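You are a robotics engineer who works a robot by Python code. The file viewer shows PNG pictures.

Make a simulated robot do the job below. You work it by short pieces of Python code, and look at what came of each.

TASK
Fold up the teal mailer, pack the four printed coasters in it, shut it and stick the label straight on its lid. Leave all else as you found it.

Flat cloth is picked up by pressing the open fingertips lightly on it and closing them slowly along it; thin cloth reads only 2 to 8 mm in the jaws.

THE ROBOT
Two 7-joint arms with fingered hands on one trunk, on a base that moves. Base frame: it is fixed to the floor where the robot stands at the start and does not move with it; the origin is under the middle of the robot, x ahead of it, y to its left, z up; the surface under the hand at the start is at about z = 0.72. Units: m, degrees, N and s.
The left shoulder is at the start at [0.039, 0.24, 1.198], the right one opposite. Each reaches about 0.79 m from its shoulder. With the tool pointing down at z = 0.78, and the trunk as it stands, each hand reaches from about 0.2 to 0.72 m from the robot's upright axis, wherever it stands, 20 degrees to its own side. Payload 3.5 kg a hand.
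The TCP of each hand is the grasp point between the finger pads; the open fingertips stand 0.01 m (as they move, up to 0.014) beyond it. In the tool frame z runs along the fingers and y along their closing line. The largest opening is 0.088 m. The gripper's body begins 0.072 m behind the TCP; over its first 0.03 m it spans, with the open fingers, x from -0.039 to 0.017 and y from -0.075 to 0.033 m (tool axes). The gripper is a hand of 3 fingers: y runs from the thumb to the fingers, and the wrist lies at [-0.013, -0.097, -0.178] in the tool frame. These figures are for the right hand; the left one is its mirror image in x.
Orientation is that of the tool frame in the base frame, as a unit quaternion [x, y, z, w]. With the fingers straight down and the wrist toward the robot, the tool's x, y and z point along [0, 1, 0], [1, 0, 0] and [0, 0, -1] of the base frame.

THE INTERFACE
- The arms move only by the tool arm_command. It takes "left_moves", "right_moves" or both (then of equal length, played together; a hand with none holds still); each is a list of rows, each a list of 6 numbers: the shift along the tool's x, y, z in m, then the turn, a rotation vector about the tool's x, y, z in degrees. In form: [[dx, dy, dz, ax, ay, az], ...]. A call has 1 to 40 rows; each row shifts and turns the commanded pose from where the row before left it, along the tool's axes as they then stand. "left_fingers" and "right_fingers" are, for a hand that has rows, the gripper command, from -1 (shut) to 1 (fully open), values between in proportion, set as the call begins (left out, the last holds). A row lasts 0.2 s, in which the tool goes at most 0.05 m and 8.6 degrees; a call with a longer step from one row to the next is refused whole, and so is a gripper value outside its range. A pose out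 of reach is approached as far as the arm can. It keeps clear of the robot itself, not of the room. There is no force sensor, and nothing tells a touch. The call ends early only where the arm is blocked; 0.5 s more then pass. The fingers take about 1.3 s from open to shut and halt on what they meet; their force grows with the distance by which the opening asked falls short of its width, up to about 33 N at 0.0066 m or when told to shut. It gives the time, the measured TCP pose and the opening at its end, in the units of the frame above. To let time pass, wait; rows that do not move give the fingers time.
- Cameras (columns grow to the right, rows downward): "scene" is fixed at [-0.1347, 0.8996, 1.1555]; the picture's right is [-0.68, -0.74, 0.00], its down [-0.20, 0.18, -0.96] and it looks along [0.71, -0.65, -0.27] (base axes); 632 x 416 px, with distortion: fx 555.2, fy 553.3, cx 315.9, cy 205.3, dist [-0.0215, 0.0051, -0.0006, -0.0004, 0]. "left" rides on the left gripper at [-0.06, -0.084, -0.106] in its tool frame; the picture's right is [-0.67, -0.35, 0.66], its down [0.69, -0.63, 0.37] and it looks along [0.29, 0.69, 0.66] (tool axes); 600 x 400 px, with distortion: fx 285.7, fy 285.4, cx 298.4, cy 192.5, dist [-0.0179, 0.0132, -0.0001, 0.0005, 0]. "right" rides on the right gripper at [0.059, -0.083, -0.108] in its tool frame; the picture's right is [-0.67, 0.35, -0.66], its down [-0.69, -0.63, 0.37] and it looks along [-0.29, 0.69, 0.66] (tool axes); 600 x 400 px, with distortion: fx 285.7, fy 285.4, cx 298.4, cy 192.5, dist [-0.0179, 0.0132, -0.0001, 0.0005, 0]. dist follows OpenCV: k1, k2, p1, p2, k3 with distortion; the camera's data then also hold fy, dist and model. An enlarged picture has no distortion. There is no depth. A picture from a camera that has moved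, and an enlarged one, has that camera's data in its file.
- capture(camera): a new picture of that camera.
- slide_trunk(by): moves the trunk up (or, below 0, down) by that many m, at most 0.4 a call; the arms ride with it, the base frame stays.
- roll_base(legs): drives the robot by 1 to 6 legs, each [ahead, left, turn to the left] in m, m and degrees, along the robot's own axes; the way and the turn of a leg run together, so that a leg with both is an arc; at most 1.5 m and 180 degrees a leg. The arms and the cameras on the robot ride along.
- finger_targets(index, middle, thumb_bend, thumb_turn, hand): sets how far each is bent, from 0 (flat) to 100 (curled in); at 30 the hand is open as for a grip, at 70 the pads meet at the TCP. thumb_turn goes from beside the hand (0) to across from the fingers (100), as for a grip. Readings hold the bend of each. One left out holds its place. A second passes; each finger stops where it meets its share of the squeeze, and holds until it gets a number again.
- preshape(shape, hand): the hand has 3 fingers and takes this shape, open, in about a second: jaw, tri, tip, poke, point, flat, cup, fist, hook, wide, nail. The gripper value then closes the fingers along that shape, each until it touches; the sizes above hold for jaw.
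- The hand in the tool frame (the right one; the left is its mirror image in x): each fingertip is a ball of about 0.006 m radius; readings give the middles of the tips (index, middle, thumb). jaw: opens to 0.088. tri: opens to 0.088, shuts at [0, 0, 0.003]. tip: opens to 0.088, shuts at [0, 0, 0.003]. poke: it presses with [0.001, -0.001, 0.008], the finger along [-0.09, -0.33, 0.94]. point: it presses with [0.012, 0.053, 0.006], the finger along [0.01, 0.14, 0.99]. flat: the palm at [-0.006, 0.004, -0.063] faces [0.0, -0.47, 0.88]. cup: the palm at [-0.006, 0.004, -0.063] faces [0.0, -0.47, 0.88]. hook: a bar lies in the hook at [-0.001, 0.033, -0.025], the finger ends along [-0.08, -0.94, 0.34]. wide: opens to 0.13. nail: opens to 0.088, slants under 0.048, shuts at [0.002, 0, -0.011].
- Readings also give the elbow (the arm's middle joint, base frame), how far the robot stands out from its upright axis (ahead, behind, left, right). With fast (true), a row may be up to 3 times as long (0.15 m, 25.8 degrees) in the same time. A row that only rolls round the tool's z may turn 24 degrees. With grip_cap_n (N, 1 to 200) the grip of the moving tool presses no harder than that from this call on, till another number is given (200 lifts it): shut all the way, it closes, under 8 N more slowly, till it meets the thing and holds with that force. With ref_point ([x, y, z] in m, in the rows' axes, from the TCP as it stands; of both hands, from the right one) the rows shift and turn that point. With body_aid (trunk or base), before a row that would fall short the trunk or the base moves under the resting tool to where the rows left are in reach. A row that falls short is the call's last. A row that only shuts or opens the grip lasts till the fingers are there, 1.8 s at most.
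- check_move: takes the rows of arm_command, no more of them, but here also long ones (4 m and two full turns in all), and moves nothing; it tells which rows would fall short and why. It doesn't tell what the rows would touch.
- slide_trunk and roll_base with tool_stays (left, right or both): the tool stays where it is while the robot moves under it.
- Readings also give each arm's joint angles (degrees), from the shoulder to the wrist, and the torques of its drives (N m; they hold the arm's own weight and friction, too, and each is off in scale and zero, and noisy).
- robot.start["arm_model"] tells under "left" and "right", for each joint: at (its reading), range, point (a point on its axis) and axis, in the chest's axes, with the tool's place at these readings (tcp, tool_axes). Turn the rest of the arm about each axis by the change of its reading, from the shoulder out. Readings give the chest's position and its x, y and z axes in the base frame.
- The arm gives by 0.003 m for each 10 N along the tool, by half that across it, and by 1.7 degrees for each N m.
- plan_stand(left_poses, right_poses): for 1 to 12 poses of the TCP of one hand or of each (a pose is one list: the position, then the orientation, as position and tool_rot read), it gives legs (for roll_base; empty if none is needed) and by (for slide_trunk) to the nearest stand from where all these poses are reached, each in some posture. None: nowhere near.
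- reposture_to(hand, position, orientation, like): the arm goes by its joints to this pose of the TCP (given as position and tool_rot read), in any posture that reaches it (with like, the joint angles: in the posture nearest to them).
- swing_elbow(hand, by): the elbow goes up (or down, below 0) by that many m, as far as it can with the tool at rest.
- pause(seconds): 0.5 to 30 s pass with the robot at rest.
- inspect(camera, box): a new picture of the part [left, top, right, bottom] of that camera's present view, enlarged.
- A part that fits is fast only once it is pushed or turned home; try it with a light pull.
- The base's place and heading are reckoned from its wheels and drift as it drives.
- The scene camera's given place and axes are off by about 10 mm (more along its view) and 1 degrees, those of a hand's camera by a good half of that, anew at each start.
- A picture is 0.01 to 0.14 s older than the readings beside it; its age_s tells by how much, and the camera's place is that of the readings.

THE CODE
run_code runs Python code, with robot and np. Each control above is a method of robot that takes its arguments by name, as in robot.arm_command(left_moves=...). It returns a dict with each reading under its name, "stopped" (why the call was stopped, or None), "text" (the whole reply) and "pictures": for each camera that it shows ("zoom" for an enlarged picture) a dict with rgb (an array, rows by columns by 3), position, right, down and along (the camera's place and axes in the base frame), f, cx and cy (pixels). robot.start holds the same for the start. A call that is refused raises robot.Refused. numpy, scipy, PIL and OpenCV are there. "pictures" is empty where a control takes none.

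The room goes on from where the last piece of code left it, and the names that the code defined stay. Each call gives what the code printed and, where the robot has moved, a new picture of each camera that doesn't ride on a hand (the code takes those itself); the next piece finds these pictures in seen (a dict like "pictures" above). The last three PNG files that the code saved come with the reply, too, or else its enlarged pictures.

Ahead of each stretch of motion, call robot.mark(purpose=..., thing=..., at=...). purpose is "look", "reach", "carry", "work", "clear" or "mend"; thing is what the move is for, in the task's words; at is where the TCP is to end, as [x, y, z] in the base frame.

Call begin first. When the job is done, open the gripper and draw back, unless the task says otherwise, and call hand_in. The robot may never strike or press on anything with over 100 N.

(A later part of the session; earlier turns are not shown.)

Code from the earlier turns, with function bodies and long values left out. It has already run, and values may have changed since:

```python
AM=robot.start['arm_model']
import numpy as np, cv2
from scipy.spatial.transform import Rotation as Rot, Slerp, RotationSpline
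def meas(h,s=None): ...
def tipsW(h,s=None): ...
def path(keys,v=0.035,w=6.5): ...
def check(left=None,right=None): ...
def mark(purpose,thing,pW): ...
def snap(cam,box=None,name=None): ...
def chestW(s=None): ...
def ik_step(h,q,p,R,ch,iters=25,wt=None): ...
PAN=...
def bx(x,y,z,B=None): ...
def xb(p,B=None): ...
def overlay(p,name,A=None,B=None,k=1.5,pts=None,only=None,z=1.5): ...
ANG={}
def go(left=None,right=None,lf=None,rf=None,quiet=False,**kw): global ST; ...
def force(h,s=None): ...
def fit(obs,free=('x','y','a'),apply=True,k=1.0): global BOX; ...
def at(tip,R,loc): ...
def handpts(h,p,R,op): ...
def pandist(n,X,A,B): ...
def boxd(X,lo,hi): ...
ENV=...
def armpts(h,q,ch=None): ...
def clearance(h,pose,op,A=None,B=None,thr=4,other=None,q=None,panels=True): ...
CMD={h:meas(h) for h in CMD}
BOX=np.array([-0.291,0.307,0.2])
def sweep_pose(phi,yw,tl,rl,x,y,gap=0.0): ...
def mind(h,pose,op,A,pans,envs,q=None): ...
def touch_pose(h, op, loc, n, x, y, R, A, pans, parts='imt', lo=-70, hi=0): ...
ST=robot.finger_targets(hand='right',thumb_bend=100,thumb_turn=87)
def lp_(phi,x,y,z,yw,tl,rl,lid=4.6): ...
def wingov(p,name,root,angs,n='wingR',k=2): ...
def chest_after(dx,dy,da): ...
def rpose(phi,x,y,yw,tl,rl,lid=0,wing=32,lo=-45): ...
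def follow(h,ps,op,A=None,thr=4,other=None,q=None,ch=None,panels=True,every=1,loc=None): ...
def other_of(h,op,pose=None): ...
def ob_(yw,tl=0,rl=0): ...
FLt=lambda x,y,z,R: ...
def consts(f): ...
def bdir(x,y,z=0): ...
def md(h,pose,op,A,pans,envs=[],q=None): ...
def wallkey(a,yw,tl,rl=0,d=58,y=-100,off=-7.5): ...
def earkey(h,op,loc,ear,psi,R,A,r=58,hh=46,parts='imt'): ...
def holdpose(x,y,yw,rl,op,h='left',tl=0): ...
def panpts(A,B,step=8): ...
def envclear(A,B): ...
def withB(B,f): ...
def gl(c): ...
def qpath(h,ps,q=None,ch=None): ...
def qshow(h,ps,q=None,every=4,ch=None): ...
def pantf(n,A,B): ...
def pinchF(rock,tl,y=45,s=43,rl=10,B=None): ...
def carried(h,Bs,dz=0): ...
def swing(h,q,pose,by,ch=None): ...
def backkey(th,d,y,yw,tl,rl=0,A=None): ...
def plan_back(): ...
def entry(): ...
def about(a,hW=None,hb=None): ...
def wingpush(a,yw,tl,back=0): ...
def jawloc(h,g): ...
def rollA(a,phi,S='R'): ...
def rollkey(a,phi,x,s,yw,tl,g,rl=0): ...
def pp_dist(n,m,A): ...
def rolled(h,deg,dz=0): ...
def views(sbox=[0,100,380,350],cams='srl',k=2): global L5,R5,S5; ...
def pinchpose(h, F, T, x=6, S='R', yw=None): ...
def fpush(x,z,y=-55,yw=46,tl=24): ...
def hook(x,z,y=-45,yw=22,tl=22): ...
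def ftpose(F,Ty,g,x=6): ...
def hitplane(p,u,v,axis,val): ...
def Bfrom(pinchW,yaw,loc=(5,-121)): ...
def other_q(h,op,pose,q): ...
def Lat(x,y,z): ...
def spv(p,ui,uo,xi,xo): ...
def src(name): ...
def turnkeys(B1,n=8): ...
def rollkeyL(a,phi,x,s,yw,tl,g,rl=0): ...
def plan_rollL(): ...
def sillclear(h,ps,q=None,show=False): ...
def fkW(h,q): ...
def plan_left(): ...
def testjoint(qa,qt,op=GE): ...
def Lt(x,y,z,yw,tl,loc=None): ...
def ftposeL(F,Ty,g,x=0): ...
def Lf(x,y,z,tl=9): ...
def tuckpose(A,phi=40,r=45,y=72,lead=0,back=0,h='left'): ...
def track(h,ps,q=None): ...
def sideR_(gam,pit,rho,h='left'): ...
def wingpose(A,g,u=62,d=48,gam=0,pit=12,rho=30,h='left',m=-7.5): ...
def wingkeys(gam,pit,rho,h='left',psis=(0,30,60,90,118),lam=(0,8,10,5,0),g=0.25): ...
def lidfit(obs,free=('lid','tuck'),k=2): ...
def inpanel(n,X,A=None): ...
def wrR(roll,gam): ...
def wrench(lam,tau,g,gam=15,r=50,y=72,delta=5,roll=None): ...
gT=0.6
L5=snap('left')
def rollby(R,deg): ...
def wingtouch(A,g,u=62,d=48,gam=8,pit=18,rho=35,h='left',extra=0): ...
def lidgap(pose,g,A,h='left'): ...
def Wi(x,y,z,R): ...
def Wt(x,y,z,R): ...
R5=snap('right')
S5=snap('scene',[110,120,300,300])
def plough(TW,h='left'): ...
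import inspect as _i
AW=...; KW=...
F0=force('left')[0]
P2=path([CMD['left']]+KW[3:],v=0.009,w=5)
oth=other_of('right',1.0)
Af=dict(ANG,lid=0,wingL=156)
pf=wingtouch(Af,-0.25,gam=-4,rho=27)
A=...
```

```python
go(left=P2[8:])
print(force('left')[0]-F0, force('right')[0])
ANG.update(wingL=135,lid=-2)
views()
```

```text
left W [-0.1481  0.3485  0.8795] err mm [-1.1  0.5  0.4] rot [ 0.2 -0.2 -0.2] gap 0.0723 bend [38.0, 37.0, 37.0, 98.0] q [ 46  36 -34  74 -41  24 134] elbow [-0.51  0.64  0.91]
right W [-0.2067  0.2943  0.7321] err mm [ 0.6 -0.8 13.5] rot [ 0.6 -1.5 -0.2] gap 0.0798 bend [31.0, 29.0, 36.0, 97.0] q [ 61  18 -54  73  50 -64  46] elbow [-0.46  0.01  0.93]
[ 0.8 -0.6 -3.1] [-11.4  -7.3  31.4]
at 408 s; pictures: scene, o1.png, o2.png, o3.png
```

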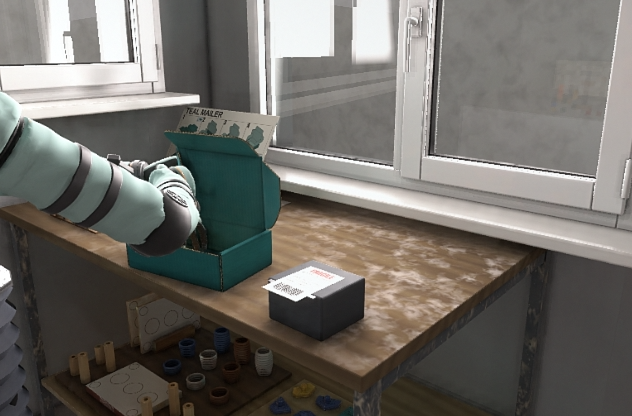

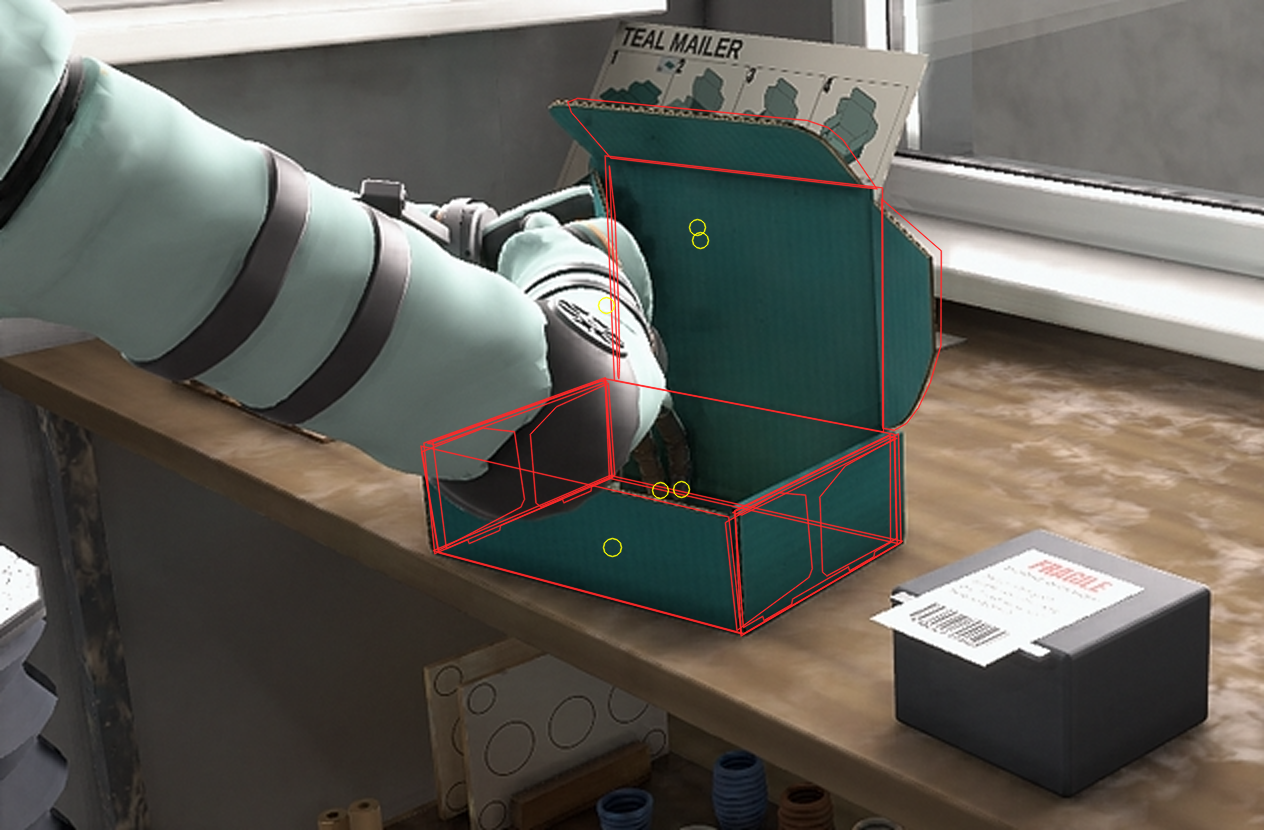

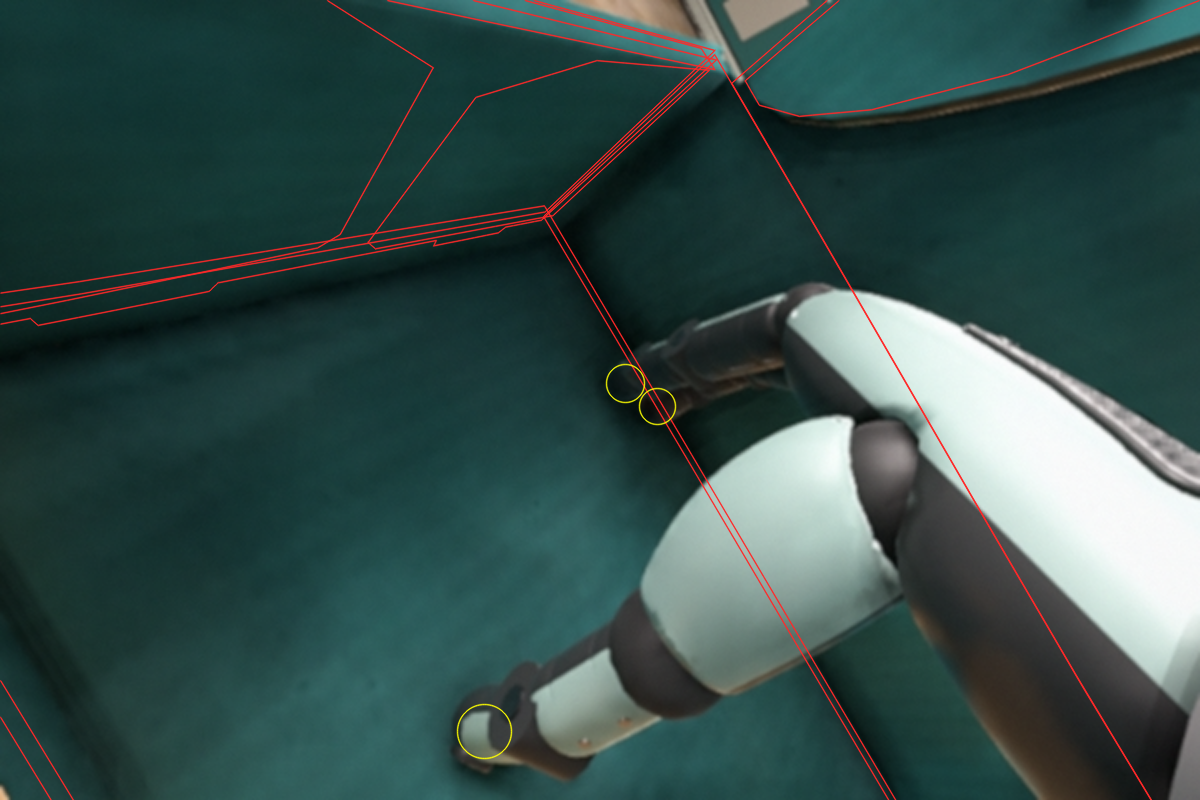

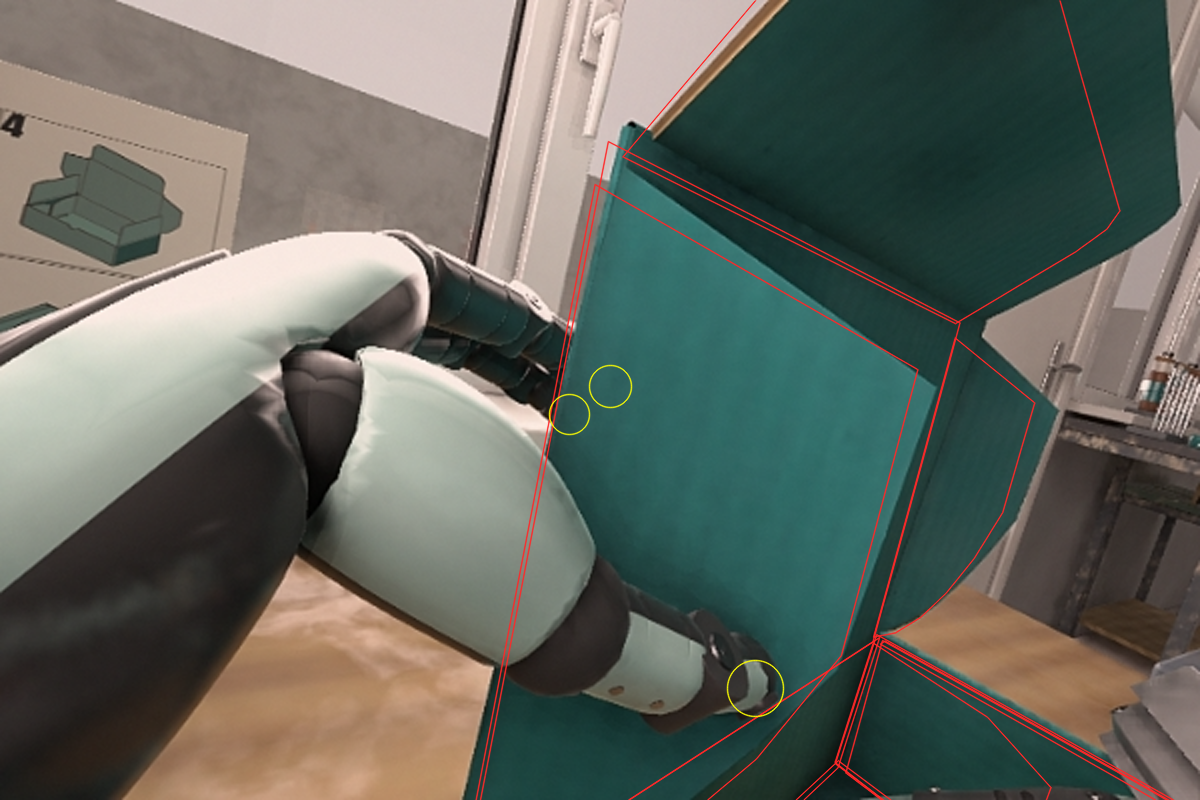

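```python
A,B=fit([(L5,'wingL',(279,176,1.5),(937,386)),(L5,'lid',(307,111.5,1.5),(636,126)),(S5,'lid',(307,-111.5,1.5),(872,190))],free=('lid','wingL'),k=2,apply=True)
print(np.round(xb(tipsW('left'))))
for g,psi in ((-0.25,156),(-0.3,158),(-0.35,160)):
    Af=dict(ANG,lid=-1,wingL=psi)
    pf=wingtouch(Af,g,gam=-4,rho=27); H=handpts('left',*pf,g)
    print(g,np.round(xb(pf[0])),[np.round(xb(H[k][0][0])).tolist() for k in 'tim'],clearance('left',pf,g,A=Af,thr=6),lidgap(pf,g,Af))
```

```text
{'lid': 1.1, 'wingL': 139.6} res mm [[-0.0, 0.1], [1.1, 2.2], [1.3, -0.2]]
[[116.  64. 179.]
 [125.  69. 168.]
 [ 44.  82. 139.]]
-0.25 [ 75.  68. 148.] [[55.0, 70.0, 137.0], [92.0, 60.0, 161.0], [99.0, 63.0, 149.0]] t0-wingL:-0 i0-lid:4 3.6
-0.3 [ 76.  67. 147.] [[56.0, 70.0, 137.0], [92.0, 59.0, 160.0], [99.0, 62.0, 148.0]] t0-wingL:-0 i0-lid:3 3.1
-0.35 [ 76.  67. 147.] [[57.0, 69.0, 137.0], [91.0, 59.0, 159.0], [98.0, 62.0, 147.0]] t0-wingL:-0 i0-lid:2 2.3
at 408 s; pictures: none, as the robot has not moved
```

```python
Af=dict(ANG,lid=-1,wingL=158); gW=-0.3
pf=wingtouch(Af,gW,gam=-4,rho=27)
P3=path([CMD['left'],pf],v=0.005,w=3)
print(len(P3))
mark('work','left lid wing of the teal mailer',pf[0])
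go(left=P3+[pf],lf=gW)
print(force('left')[0]-F0, force('right')[0], np.round(xb(tipsW('left'))))
ANG.update(wingL=156,lid=-3)
views()
```

```text
4
left W [-0.1541  0.338   0.8662] err mm [-0.7  0.3 -1.5] rot [ 0.2 -0.2  0.3] gap 0.0485 bend [55.0, 54.0, 44.0, 99.0] q [ 45  35 -34  74 -41  24 132] elbow [-0.52  0.63  0.91]
right W [-0.2042  0.295   0.7312] err mm [ 3.1 -0.1 12.6] rot [ 0.6 -1.5 -0.2] gap 0.0782 bend [31.0, 29.0, 38.0, 97.0] q [ 61  18 -54  72  50 -64  46] elbow [-0.46  0.    0.93]
[ 0.2 -0.8 -2.1] [-1.8 -1.2 29.7] [[ 93.  60. 159.]
 [100.  63. 147.]
 [ 45.  71. 129.]]
at 412 s; pictures: scene, o1.png, o2.png, o3.png
```

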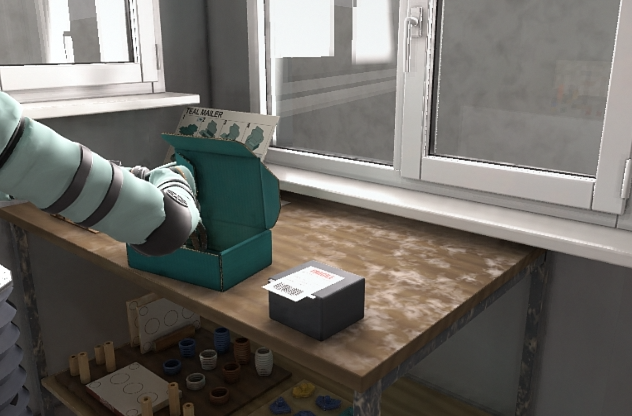

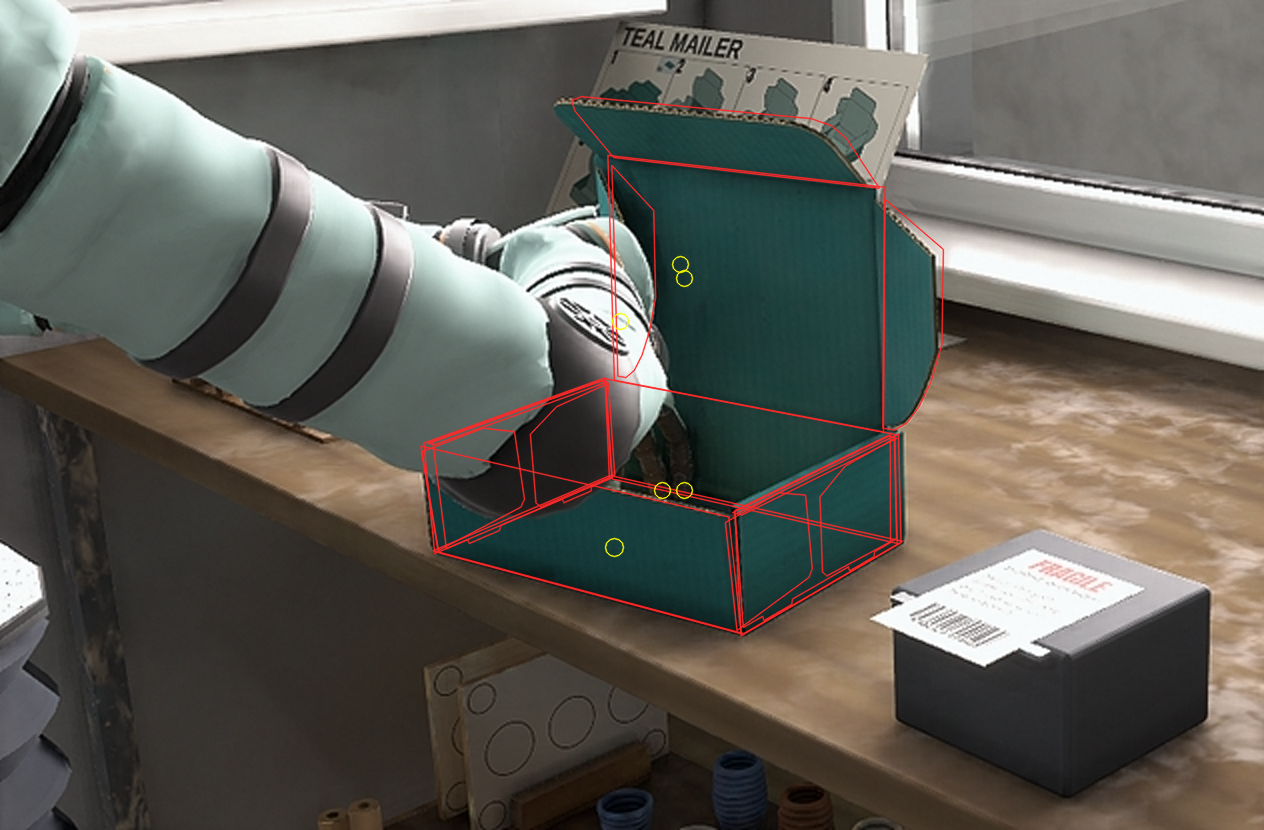

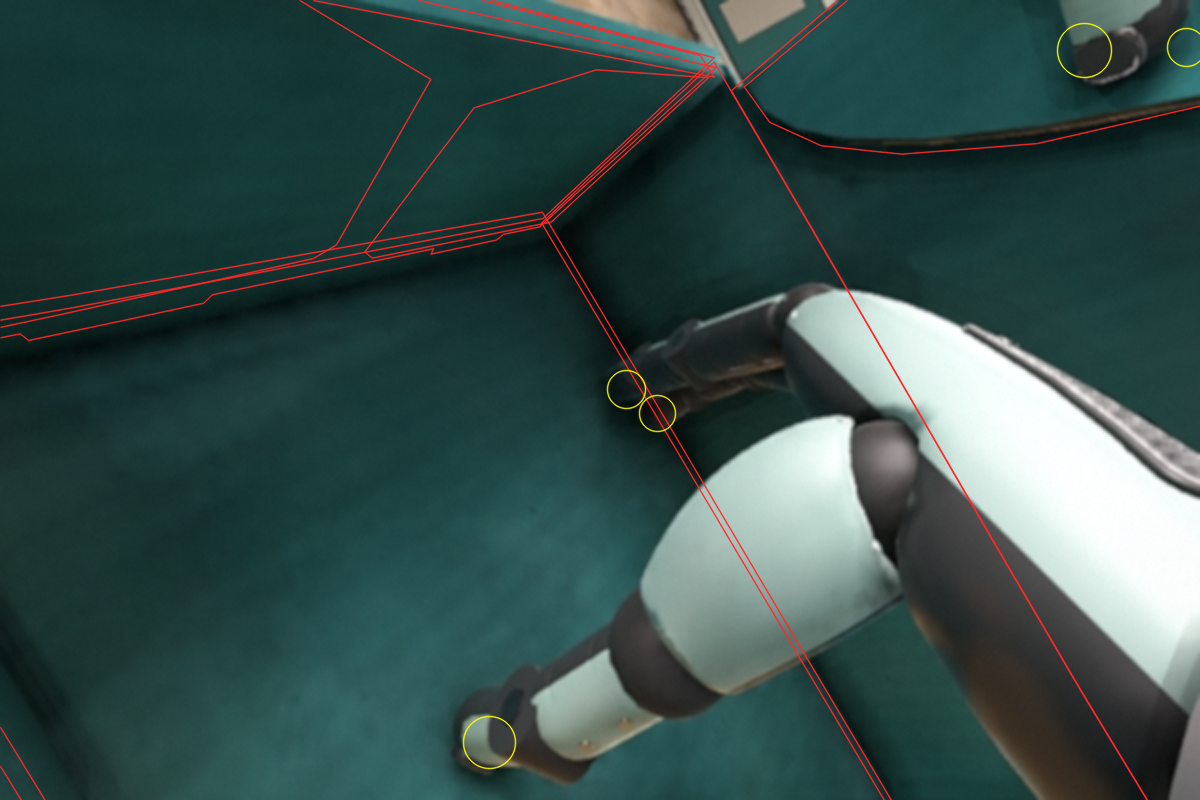

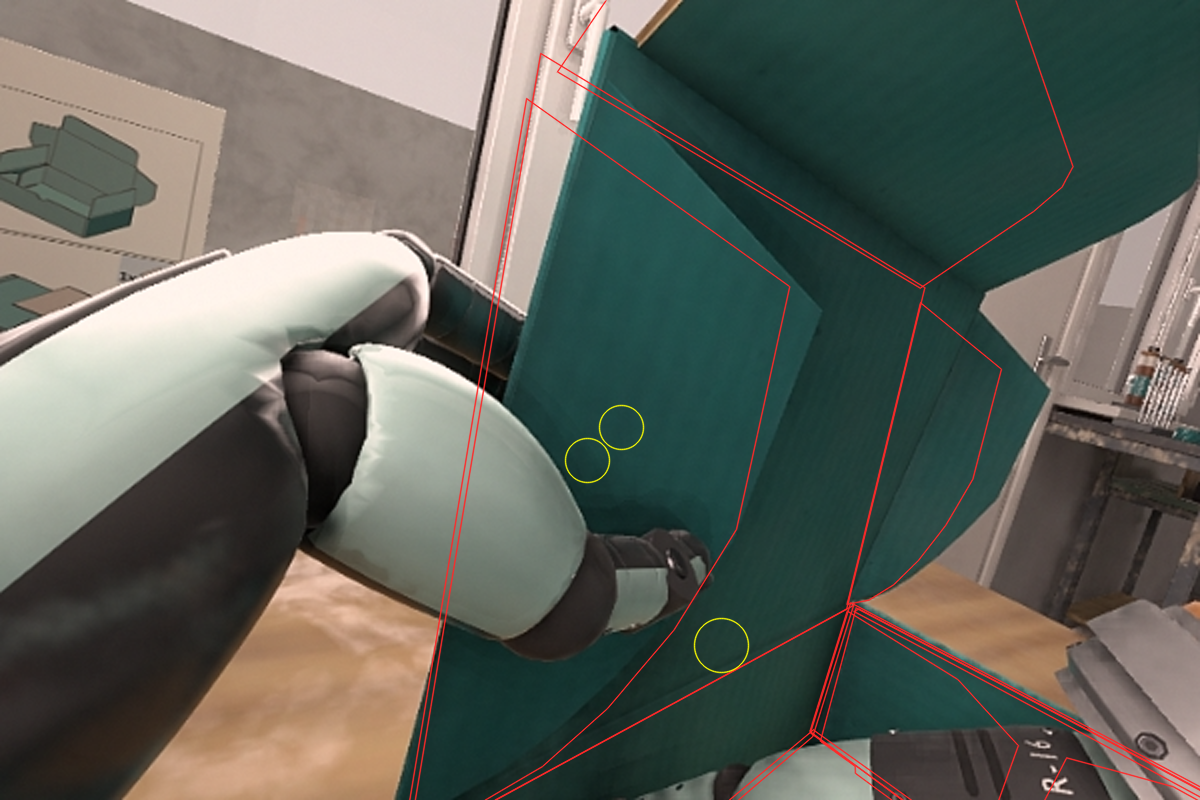

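```python
A,B=fit([(L5,'wingL',(279,176,1.5),(821,313)),(L5,'lid',(307,111.5,1.5),(620,33)),(S5,'lid',(307,-111.5,1.5),(875,190)),(S5,'wingL',(279,176,1.5),(626,218))],free=('lid','wingL'),k=2,apply=False)
A,B=fit([(L5,'wingL',(279,176,1.5),(821,313)),(L5,'lid',(307,111.5,1.5),(620,33)),(S5,'lid',(307,-111.5,1.5),(875,190))],free=('lid','wingL'),k=2,apply=True)
overlay(L5,'o3.png',k=2); overlay(R5,'o2.png',k=2)
z=snap('scene',[150,130,230,190]); overlay(z,'o1.png',k=1.5)
```

```text
{'lid': 2.3, 'wingL': 151.7} res mm [[7.3, -1.5], [-4.5, 1.1], [-2.4, 0.5], [5.1, -0.1]]
{'lid': 3.2, 'wingL': 161.7} res mm [[0.5, -2.3], [-2.5, 0.8], [-3.8, 1.0]]
at 414 s; pictures: o3.png, o2.png, o1.png
```

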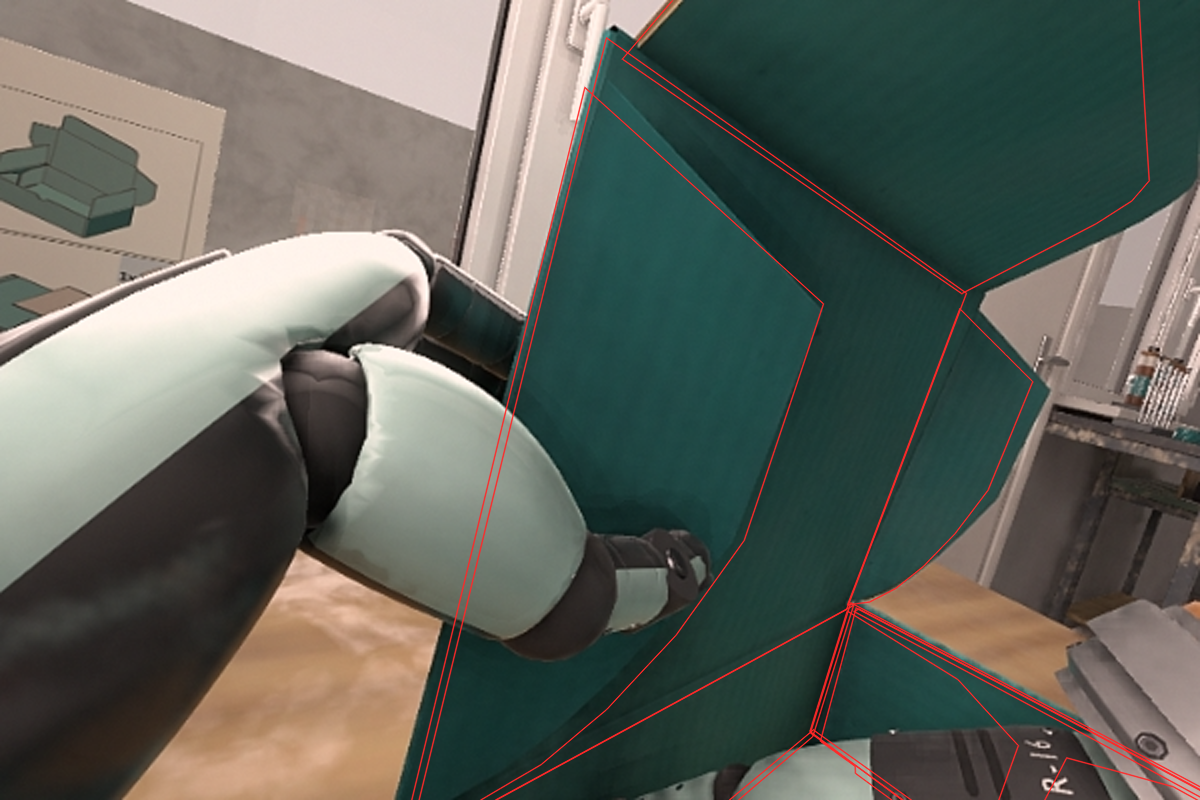

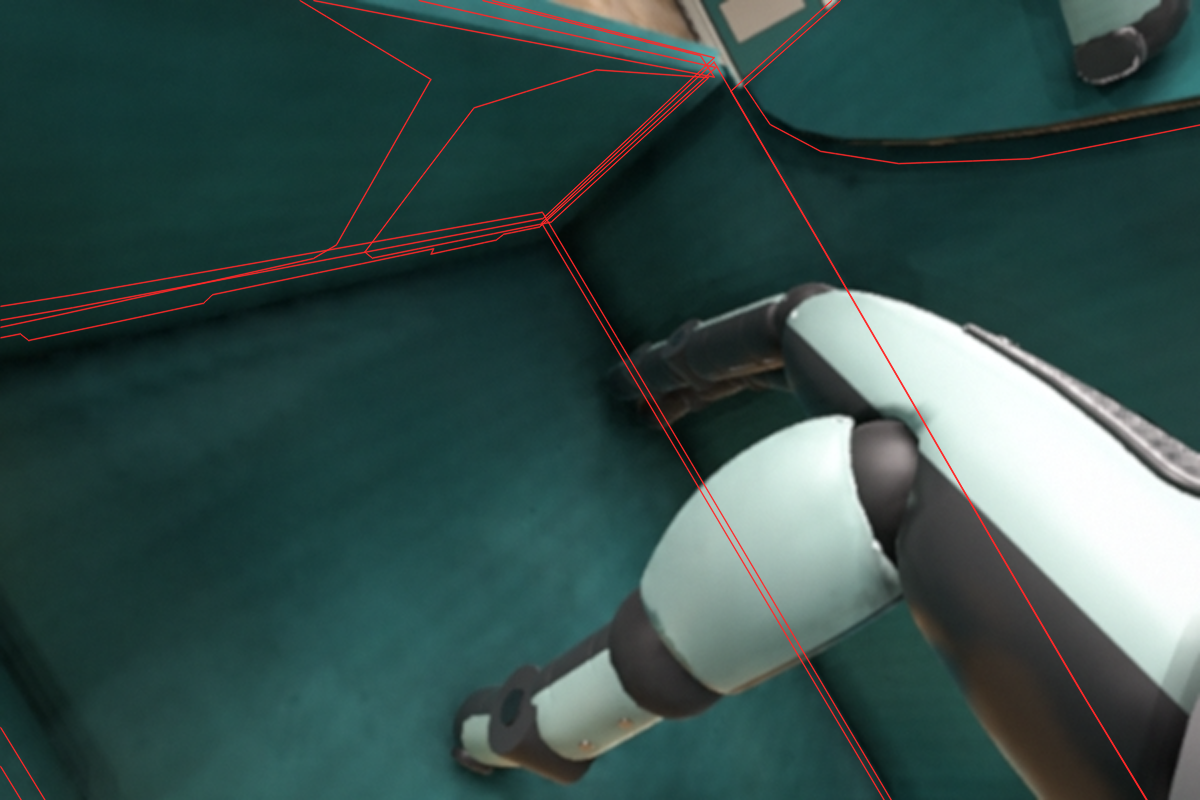

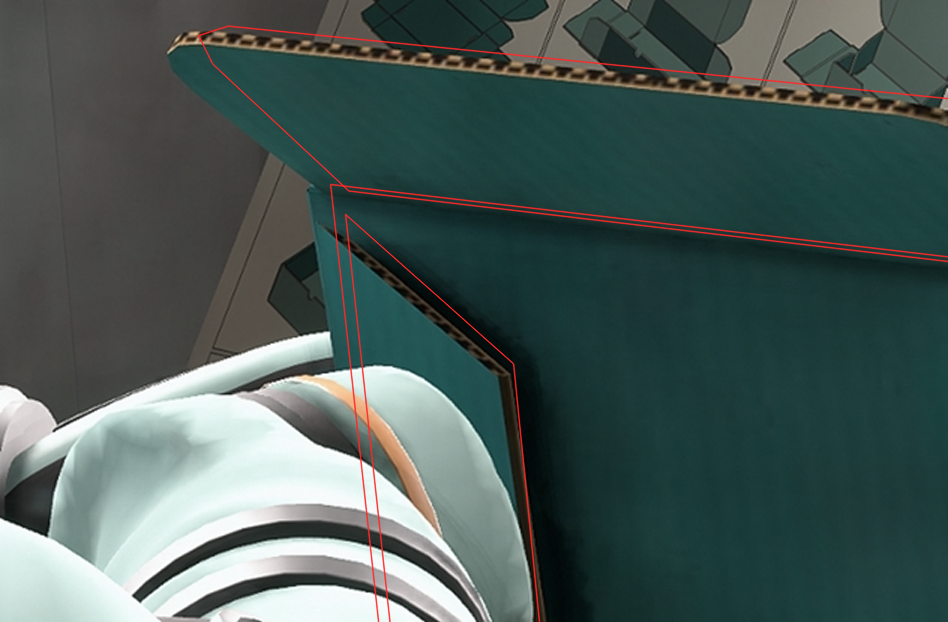

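```python
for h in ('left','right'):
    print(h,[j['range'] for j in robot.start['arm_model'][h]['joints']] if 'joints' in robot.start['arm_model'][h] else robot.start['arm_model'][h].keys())
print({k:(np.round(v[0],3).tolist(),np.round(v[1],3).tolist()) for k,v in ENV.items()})
for n in ['track','qpath','qshow','repost','ik_step','handpts','armpts','other_q','other_of','jawloc','at','ob_','ori','check','shape','testjoint','fkW']:
    print(src(n))
```

```text
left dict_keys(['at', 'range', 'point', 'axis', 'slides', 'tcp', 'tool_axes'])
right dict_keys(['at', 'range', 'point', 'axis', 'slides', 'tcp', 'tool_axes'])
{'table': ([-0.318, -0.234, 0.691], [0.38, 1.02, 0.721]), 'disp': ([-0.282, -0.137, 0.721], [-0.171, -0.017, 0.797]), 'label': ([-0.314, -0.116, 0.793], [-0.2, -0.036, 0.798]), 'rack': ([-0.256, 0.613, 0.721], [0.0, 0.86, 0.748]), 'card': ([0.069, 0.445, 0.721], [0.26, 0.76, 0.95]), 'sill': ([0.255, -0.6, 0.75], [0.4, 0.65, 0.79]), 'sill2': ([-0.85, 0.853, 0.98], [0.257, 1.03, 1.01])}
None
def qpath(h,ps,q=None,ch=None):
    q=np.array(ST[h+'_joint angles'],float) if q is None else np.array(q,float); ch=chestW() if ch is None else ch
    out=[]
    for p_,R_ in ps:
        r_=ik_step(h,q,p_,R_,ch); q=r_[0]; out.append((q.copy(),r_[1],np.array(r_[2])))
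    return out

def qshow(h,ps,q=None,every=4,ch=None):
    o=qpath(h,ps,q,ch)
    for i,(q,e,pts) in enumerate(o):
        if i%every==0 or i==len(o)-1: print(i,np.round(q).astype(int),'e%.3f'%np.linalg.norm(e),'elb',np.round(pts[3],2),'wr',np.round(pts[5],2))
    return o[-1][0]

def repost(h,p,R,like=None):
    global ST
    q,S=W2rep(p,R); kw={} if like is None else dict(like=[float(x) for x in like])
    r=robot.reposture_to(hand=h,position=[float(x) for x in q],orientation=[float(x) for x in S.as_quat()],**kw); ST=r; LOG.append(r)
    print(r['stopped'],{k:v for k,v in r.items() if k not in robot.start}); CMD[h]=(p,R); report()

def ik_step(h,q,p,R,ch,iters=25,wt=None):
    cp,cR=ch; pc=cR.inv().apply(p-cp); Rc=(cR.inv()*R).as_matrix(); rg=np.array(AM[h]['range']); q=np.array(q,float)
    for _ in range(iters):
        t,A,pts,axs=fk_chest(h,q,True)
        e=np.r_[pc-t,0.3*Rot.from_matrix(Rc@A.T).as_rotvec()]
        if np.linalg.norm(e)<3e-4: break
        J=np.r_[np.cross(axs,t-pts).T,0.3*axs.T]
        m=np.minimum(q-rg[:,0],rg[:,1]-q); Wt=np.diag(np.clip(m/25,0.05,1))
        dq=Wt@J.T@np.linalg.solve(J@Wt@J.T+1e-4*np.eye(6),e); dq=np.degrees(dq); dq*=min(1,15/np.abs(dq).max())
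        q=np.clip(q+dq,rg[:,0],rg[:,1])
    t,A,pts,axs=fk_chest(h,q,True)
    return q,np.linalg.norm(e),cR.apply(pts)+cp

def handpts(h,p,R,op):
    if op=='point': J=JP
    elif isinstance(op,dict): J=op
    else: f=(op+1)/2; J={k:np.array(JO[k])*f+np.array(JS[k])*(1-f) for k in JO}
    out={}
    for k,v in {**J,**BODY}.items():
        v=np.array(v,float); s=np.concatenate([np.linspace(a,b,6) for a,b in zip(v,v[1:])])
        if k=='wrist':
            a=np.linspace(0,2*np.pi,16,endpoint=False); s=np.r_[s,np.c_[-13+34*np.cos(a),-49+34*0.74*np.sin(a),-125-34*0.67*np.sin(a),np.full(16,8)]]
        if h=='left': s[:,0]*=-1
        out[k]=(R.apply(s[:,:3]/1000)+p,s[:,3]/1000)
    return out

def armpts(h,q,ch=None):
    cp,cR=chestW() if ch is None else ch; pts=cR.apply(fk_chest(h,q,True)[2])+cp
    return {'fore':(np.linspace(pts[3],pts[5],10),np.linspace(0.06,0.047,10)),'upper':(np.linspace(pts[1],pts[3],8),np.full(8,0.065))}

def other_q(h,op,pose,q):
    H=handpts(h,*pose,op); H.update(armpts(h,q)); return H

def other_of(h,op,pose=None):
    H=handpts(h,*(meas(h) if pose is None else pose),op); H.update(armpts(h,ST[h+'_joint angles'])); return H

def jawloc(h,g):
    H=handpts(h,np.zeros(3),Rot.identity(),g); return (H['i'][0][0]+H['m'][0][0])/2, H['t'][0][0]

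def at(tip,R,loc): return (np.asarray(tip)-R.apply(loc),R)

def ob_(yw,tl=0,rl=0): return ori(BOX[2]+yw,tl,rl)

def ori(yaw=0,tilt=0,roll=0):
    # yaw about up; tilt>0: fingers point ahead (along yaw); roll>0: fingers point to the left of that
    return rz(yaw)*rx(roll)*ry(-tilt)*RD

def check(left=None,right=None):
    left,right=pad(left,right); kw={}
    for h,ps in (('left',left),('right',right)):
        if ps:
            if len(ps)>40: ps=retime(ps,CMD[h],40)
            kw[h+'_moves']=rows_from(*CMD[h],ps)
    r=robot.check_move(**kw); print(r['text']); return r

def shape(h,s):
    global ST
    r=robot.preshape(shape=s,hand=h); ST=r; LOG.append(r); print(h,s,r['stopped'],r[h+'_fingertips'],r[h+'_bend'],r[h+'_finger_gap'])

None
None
at 414 s; pictures: none, as the robot has not moved
```

```python
print(AM['left']['range']); print(AM['right']['range'])
print(ST['left_joint angles'],ST['right_joint angles'])
A1=dict(ANG,lid=3,wingL=89)
qL=np.array(ST['left_joint angles'],float)
p0,R0=CMD['left']
Kout=(p0+bdir(-8,80),R0)
for (x,y,yw,tl) in [(18,-36,-20,0),(18,-36,-20,20),(15,-36,-45,10),(15,-30,-60,15),(15,-30,-80,10)]:
    HP,dz=holdpose(x,y,yw,0,1.0,h='left',tl=tl)
    up=(HP[0]+bdir(-15,10)+[0,0,0.11],HP[1])
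    mid=(bx(-35,150,170),Slerp([0,1],Rot.concatenate([R0,HP[1]]))(0.35))
    ps=path([CMD['left'],Kout,mid,up,HP],v=0.03,w=7)
    print((x,y,yw,tl),'dz',round(dz,1),len(ps))
    qshow('left',ps,every=4)
    print(clearance('left',HP,1.0,A=A1))
```

```text
[[-66.0, 170.0], [-23.0, 147.0], [-147.0, 147.0], [2.0, 144.0], [-164.0, 164.0], [-164.0, 164.0], [-172.0, 172.0]]
[[-66.0, 170.0], [-23.0, 147.0], [-147.0, 147.0], [2.0, 144.0], [-164.0, 164.0], [-164.0, 164.0], [-172.0, 172.0]]
[44.8, 34.6, -33.9, 73.9, -40.8, 23.6, 132.5] [61.4, 18.4, -54.2, 72.3, 49.9, -64.0, 46.5]
(18, -36, -20, 0) dz 2.0 19
0 [ 43  38 -31  73 -40  30 130] e0.000 elb [-0.53  0.65  0.91] wr [-0.26  0.55  0.87]
4 [ 36  59 -40 100 -40  11 148] e0.000 elb [-0.58  0.73  0.96] wr [-0.34  0.58  0.91]
8 [ 101   69 -112  120    9  -32  148] e0.000 elb [-0.48  0.7   1.17] wr [-0.38  0.48  1.01]
12 [ 129   24 -134   95   67  -33  128] e0.000 elb [-0.43  0.46  1.25] wr [-0.32  0.3   1.03]
16 [ 121   10 -137   75   83  -31  113] e0.000 elb [-0.42  0.4   1.19] wr [-0.29  0.25  0.98]
18 [ 110    5 -138   63   79  -31  113] e0.000 elb [-0.42  0.39  1.12] wr [-0.28  0.25  0.91]
t0-base:2 i0-base:1 m0-base:0 m11-back:0 m-table:3
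(18, -36, -20, 20) dz -32.3 18
0 [ 43  38 -31  73 -40  30 130] e0.000 elb [-0.53  0.65  0.91] wr [-0.26  0.55  0.87]
4 [ 33  56 -36 100 -40  11 145] e0.000 elb [-0.59  0.73  0.95] wr [-0.35  0.58  0.91]
8 [ 79  69 -89 124   7 -47 139] e0.000 elb [-0.49  0.72  1.1 ] wr [-0.4   0.47  0.98]
12 [ 97  34 -95 100  47 -81 128] e0.000 elb [-0.4   0.54  1.11] wr [-0.36  0.28  1.  ]
16 [ 90  23 -99  83  38 -73 127] e0.000 elb [-0.41  0.5   1.06] wr [-0.34  0.26  0.92]
17 [  86   20 -101   77   33  -69  128] e0.000 elb [-0.41  0.49  1.03] wr [-0.34  0.26  0.88]
t0-base:0 t-table:3
(15, -36, -45, 10) dz -15.4 18
0 [ 43  38 -31  73 -40  30 130] e0.000 elb [-0.53  0.65  0.91] wr [-0.26  0.55  0.87]
4 [ 34  56 -35  97 -41  17 141] e0.000 elb [-0.58  0.73  0.94] wr [-0.34  0.58  0.91]
8 [  93   70 -105  116  -17  -21  149] e0.000 elb [-0.49  0.71  1.15] wr [-0.36  0.5   0.99]
12 [ 125   27 -133   95   24  -25  138] e0.000 elb [-0.42  0.48  1.23] wr [-0.31  0.33  1.02]
16 [ 112   18 -134   79   21  -24  137] e0.000 elb [-0.4   0.45  1.15] wr [-0.29  0.3   0.93]
17 [ 106   16 -133   73   19  -24  136] e0.000 elb [-0.4   0.45  1.12] wr [-0.29  0.3   0.9 ]
t0-base:0 t-table:3
(15, -30, -60, 15) dz -24.0 18
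0 [ 43  38 -31  73 -40  30 130] e0.000 elb [-0.53  0.65  0.91] wr [-0.26  0.55  0.87]
4 [ 33  54 -33  95 -42  22 137] e0.000 elb [-0.58  0.72  0.94] wr [-0.33  0.58  0.9 ]
8 [ 79  71 -90 112 -41  -8 155] e0.000 elb [-0.5   0.73  1.11] wr [-0.35  0.52  0.98]
12 [ 118   36 -129   95  -12  -18  148] e0.000 elb [-0.41  0.53  1.21] wr [-0.3   0.36  1.01]
16 [ 105   27 -126   79  -17  -16  147] e0.000 elb [-0.4   0.5   1.13] wr [-0.28  0.34  0.93]
17 [  99   24 -124   73  -21  -15  146] e0.000 elb [-0.4  0.5  1.1] wr [-0.28  0.34  0.89]
t0-base:0 t-table:3
(15, -30, -80, 10) dz -15.4 21
0 [ 43  38 -31  73 -40  29 130] e0.000 elb [-0.53  0.65  0.91] wr [-0.26  0.55  0.87]
4 [ 34  50 -31  90 -41  28 132] e0.000 elb [-0.58  0.71  0.92] wr [-0.32  0.59  0.89]
8 [ 46  66 -47 105 -53  22 141] e0.000 elb [-0.56  0.75  1.01] wr [-0.34  0.57  0.96]
12 [ 81  57 -80  97 -77  23 157] e0.000 elb [-0.45  0.67  1.09] wr [-0.28  0.45  1.01]
16 [ 91  39 -87  79 -83  31 152] e0.000 elb [-0.41  0.58  1.09] wr [-0.24  0.36  1.01]
20 [ 78  26 -82  58 -77  31 131] e0.000 elb [-0.42  0.53  1.01] wr [-0.23  0.35  0.9 ]
t0-base:0 t-table:3 wrist-wingL:-30
at 414 s; pictures: none, as the robot has not moved
```

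```python
import dis,io
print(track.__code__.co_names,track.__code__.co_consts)
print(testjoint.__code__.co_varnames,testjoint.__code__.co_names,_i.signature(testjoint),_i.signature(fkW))
HP,dz=holdpose(18,-36,-20,0,1.0,h='left',tl=0)
up=(HP[0]+bdir(-15,10)+[0,0,0.11],HP[1])
mid=(bx(-35,150,170),Slerp([0,1],Rot.concatenate([R0,HP[1]]))(0.35))
ps=path([CMD['left'],Kout,mid,up,HP],v=0.03,w=7)
o=track('left',ps); print(type(o)); 
try:
    for x in o[::2]: print(np.round(x[0]) if isinstance(x,tuple) else np.round(x))
except Exception as e: print(o)
r=check(left=ps)
```

```text
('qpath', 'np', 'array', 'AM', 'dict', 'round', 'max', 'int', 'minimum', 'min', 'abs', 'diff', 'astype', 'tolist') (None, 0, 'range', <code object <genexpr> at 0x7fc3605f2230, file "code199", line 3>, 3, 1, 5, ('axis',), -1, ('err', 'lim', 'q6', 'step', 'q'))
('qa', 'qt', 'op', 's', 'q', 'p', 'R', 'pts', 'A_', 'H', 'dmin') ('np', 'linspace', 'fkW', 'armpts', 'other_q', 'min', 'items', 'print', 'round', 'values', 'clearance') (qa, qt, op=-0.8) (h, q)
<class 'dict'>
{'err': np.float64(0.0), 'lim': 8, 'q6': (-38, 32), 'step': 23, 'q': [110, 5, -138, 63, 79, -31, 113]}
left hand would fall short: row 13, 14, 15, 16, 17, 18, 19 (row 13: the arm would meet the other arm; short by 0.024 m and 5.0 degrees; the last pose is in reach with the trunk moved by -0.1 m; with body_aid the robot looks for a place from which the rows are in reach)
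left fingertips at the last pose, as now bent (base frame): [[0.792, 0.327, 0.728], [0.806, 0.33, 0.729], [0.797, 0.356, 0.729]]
at 416 s; pictures: scene
```

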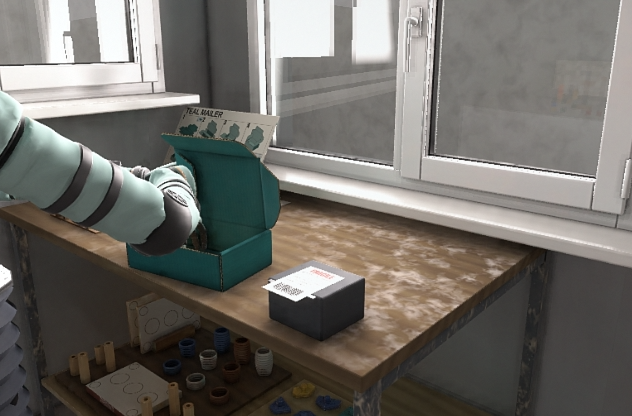

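```python
def jointsim(h,qa,qt,op,A=None,other=None,n=13,thr=25):
    for s in np.linspace(0,1,n):
        q=np.array(qa)*(1-s)+np.array(qt)*s; r=fkW(h,q); p,R=r[0],r[1]
        H=handpts(h,p,R,op); H.update(armpts(h,q)); out={}
        for k,(X,rr) in H.items():
            for nme in PAN:
                d=1000*(pandist(nme,X,ANG if A is None else A,BOX)-rr).min()
                if d<thr: out['box']=min(out.get('box',(999,)),(round(d),k,nme))
            for nme in ENV:
                d=1000*(boxd(X,*ENV[nme])-rr).min()
                if d<thr+15: out[nme]=min(out.get(nme,(999,)),(round(d),k))
            if other is not None:
                for k2,(X2,r2) in other.items():
                    d=(np.linalg.norm(X[:,None]-X2[None],axis=-1)-rr[:,None]-r2[None]).min()*1000
                    if d<thr+15: out['other']=min(out.get('other',(999,)),(round(d),k,k2))
        print('%.2f'%s,np.round(xb(p)).astype(int),out)
def solve(h,pose,q0):
    q,e,pts=ik_step(h,q0,*pose,chestW(),80); return q,e
gP=-0.45
locP=jawloc('right',gP)[0]
RP=ob_(90,9,0)
PR_up=at(bx(0,-118,100),RP,locP); PR_dn=at(bx(0,-118,82-14),RP,locP); PR_ct=at(bx(0,-118,84),RP,locP)
pr0,Rr0=CMD['right']
lift=(meas('right')[0]+bdir(-12,-8)+[0,0,0.075],ob_(25,0,0))
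midr=(bx(-8,-60,125),ob_(60,4,0))
KR=[CMD['right'],(meas('right')[0]+bdir(-2,0)+[0,0,0.012],Rr0),lift,midr,PR_up]
psR=path(KR,v=0.035,w=8); print(len(psR))
qR=follow('right',psR,0.2,A=A1,thr=6)
print(clearance('right',PR_ct,gP,A=A1,thr=10))
KL=[CMD['left'],(p0+bdir(-2,40),R0),(p0+bdir(-12,85),R0),(bx(10,190,175),sideR_(10,25,35))]
psL=path(KL,v=0.025,w=8); print(len(psL))
qL1=follow('left',psL,0.6,A=A1,thr=6)
UPL=(bx(-25,-10,150),HP[1])
qH,e=solve('left',HP,[61,18,-54,72,50,-64,46]); print(np.round(qH),e)
qU,e=solve('left',UPL,qH); print(np.round(qU),e)
jointsim('left',qL1,qU,1.0,A=A1,other=other_q('right',gP,PR_up,qR))
```

```text
12
0 [15 36 23] [ 63  18 -54  72  53 -67  46]  
1 [10 33 57] [ 64  21 -52  78  58 -73  48]  
2 [ 5 28 86] [ 65  24 -51  83  63 -76  47]  
3 [ 3 17 99] [ 66  27 -50  84  68 -76  41]  
4 [  0   1 109] [ 66  30 -48  85  75 -74  30]  
5 [ -3 -19 118] [ 65  34 -47  85  83 -72  17]  
6 [ -6 -40 123] [ 65  36 -44  83  93 -72   2]  
7 [ -8 -60 125] [ 64  38 -42  80 103 -75 -11]  
8 [ -9 -78 123] [ 64  38 -40  75 111 -80 -22]  
9 [ -8 -97 119] [ 65  37 -39  67 119 -86 -34]  
10 [  -5 -117  111] [ 67  35 -38  57 127 -95 -44]  
11 [  -2 -136  100] [  71   31  -37   41  134 -105  -55]  
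i0-sideR:4 i0-spR:2 i0-inR:3 m0-sideR:4 m0-spR:2 m0-inR:3
7
0 [ 75  87 147] [ 44  36 -32  73 -41  27 131]  t5-wingL:-6
1 [ 74 107 147] [ 42  38 -31  75 -40  29 131]  t0-wingL:-5
2 [ 70 131 147] [ 40  41 -30  76 -40  31 130]  
3 [ 64 152 147] [ 37  43 -28  78 -39  33 129]  
4 [ 51 167 151] [ 33  46 -27  84 -39  29 131]  
5 [ 33 181 161] [ 28  51 -26  94 -39  19 134]  
6 [ 10 190 175] [ 23  57 -26 107 -38   4 140]  
[ 63.   9. -50.  64.  38. -78.  74.] 9.737349491196843e-05
[  62.   13.  -38.   93.   55. -117.   87.] 1.2343198126450464e-05
0.00 [ 10 190 175] {}
0.08 [ 40 181 188] {}
0.17 [ 65 172 194] {}
0.25 [ 85 162 195] {}
0.33 [ 98 149 190] {'box': (16, 't', 'wingL')}
0.42 [105 133 182] {'box': (-2, 't', 'wingL')}
0.50 [104 113 172] {'box': (-7, 't', 'wingL')}
0.58 [ 96  91 161] {'box': (-12, 't', 'wingL')}
0.67 [ 81  68 152] {'box': (-15, 'palm', 'wingL')}
0.75 [ 59  45 146] {'box': (-8, 'i', 'lid')}
0.83 [ 33  23 143] {'box': (-7, 'm', 'lid')}
0.92 [  4   5 144] {'box': (9, 'm', 'lid')}
1.00 [-25 -10 150] {}
at 416 s; pictures: none, as the robot has not moved
```

```python
othR=other_q('right',gP,PR_up,qR)
for S_,E_,tlE in [((-10,195,175),(-110,30,150),35),((-30,195,175),(-100,40,150),45),((-10,195,175),(-70,90,170),55)]:
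    KL=[CMD['left'],(p0+bdir(-2,40),R0),(p0+bdir(-12,85),R0),(bx(*S_),sideR_(10,22,35))]
    psL=path(KL,v=0.025,w=8); qL1=qpath('left',psL)[-1][0]
    EP_=(bx(*E_),ob_(-20,tlE,0))
    back=path([HP,(HP[0]+bdir(-12,6)+[0,0,0.08],HP[1]),(bx(-35,-12,135),ob_(-20,10,0)),EP_],v=0.03,w=7)
    qE=qpath('left',back,q=[61,18,-54,72,50,-64,46])[-1][0]
    print(S_,E_,np.round(qL1),np.round(qE))
    jointsim('left',qL1,qE,1.0,A=A1,other=othR,n=9)
```

```text
(-10, 195, 175) (-110, 30, 150) [ 17.  53. -21. 109. -38.   6. 135.] [  45.   25.  -61.  125.    9. -109.  102.]
0.00 [-10 195 175] {}
0.12 [  0 166 176] {}
0.25 [  4 139 174] {'box': (19, 'i', 'wingL')}
0.38 [  0 113 169] {'box': (-6, 'i', 'wingL')}
0.50 [-11  88 162] {'box': (-7, 'm', 'wingL')}
0.62 [-29  67 155] {'box': (11, 'm', 'wingL')}
0.75 [-53  49 150] {}
0.88 [-81  37 148] {}
1.00 [-110   30  150] {}
(-30, 195, 175) (-100, 40, 150) [ 14.  54. -21. 114. -38.   4. 135.] [  45.   29.  -67.  124.   -6. -101.  107.]
0.00 [-30 195 175] {}
0.12 [-21 168 171] {}
0.25 [-17 142 166] {'box': (19, 'i', 'wingL')}
0.38 [-19 117 161] {'box': (-5, 'i', 'wingL')}
0.50 [-27  94 155] {'box': (-6, 'm', 'wingL')}
0.62 [-40  75 150] {'box': (16, 'm', 'wingL')}
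0.75 [-57  59 147] {}
0.88 [-78  47 147] {}
1.00 [-100   40  150] {}
(-10, 195, 175) (-70, 90, 170) [ 17.  53. -21. 109. -38.   6. 135.] [ 42.  41. -66. 127. -19. -91. 111.]
0.00 [-10 195 175] {}
0.12 [ -6 170 170] {}
0.25 [ -6 148 167] {'box': (23, 'i', 'wingL')}
0.38 [ -9 130 164] {'box': (5, 'i', 'wingL')}
0.50 [-16 114 162] {'box': (-5, 'i', 'wingL')}
0.62 [-26 102 162] {'box': (-5, 'm', 'wingL')}
0.75 [-39  94 163] {'box': (11, 'm', 'wingL')}
0.88 [-53  90 165] {}
1.00 [-70  90 170] {}
at 416 s; pictures: none, as the robot has not moved
```

```python
for S_,E_,tlE in [((-70,185,165),(-115,20,150),40),((-80,180,160),(-100,10,150),30)]:
    KL=[CMD['left'],(p0+bdir(-2,40),R0),(p0+bdir(-14,88),R0),(bx(0,190,155),sideR_(5,20,32)),(bx(*S_),sideR_(5,22,35))]
    psL=path(KL,v=0.025,w=8); qL1=follow('left',psL,0.8,A=A1,thr=8)
    EP_=(bx(*E_),ob_(-20,tlE,0))
    back=path([HP,(HP[0]+bdir(-12,6)+[0,0,0.08],HP[1]),(bx(-35,-12,135),ob_(-20,10,0)),EP_],v=0.03,w=7)
    qE=qpath('left',back,q=[61,18,-54,72,50,-64,46])[-1][0]
    print(S_,E_,np.round(qL1),np.round(qE))
    jointsim('left',qL1,qE,1.0,A=A1,other=othR,n=9)
```

```text
0 [ 76  86 147] [ 44  36 -32  73 -41  27 131]  t5-wingL:-7
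1 [ 74 107 147] [ 42  38 -31  75 -40  29 131]  t0-wingL:-4
2 [ 70 133 147] [ 39  41 -30  76 -40  31 130]  
3 [ 62 155 147] [ 36  44 -28  79 -39  33 129]  
4 [ 45 169 149] [ 32  46 -26  85 -39  29 130]  
5 [ 23 182 152] [ 25  48 -23  94 -38  22 131]  
6 [  0 190 155] [ 19  49 -21 101 -38  17 131]  
7 [-22 193 158] [ 15  50 -20 107 -38  14 131]  
8 [-46 191 161] [ 12  51 -20 112 -38  11 131]  
9 [-70 185 165] [ 10  53 -20 117 -39   9 131]  
(-70, 185, 165) (-115, 20, 150) [ 10.  53. -20. 117. -39.   9. 131.] [  46.   24.  -66.  124.    2. -107.  105.]
0.00 [-70 185 165] {}
0.12 [-52 158 165] {}
0.25 [-42 131 162] {'box': (12, 'i', 'wingL')}
0.38 [-38 105 158] {'box': (-4, 'm', 'wingL')}
0.50 [-43  81 152] {'box': (9, 'm', 'wingL')}
0.62 [-54  59 147] {}
0.75 [-71  41 144] {}
0.88 [-92  28 145] {}
1.00 [-115   20  150] {}
0 [ 76  86 147] [ 44  36 -32  73 -41  27 131]  t5-wingL:-7
1 [ 74 107 147] [ 42  38 -31  75 -40  29 131]  t0-wingL:-4
2 [ 70 133 147] [ 39  41 -30  76 -40  31 130]  
3 [ 62 155 147] [ 36  44 -28  79 -39  33 129]  
4 [ 45 170 149] [ 31  46 -26  85 -39  29 130]  
5 [ 22 182 152] [ 25  48 -23  94 -38  22 131]  
6 [  0 190 155] [ 19  49 -21 101 -38  17 131]  
7 [-20 193 157] [ 16  50 -20 106 -38  14 131]  
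8 [-40 192 158] [ 12  50 -19 111 -38  12 130]  
9 [-60 188 159] [ 10  51 -20 114 -39  10 130]  
10 [-80 180 160] [  9  52 -21 118 -39   8 130]  
(-80, 180, 160) (-100, 10, 150) [  9.  52. -21. 118. -39.   8. 130.] [  48.   21.  -58.  121.   17. -110.  100.]
0.00 [-80 180 160] {}
0.12 [-54 156 166] {}
0.25 [-36 132 167] {'box': (12, 'i', 'wingL')}
0.38 [-27 108 164] {'box': (-6, 'i', 'wingL')}
0.50 [-28  82 158] {'box': (-6, 'm', 'wingL')}
0.62 [-37  58 151] {'box': (18, 'm', 'wingL')}
0.75 [-54  37 147] {}
0.88 [-76  21 145] {}
1.00 [-100   10  150] {}
at 416 s; pictures: none, as the robot has not moved
```

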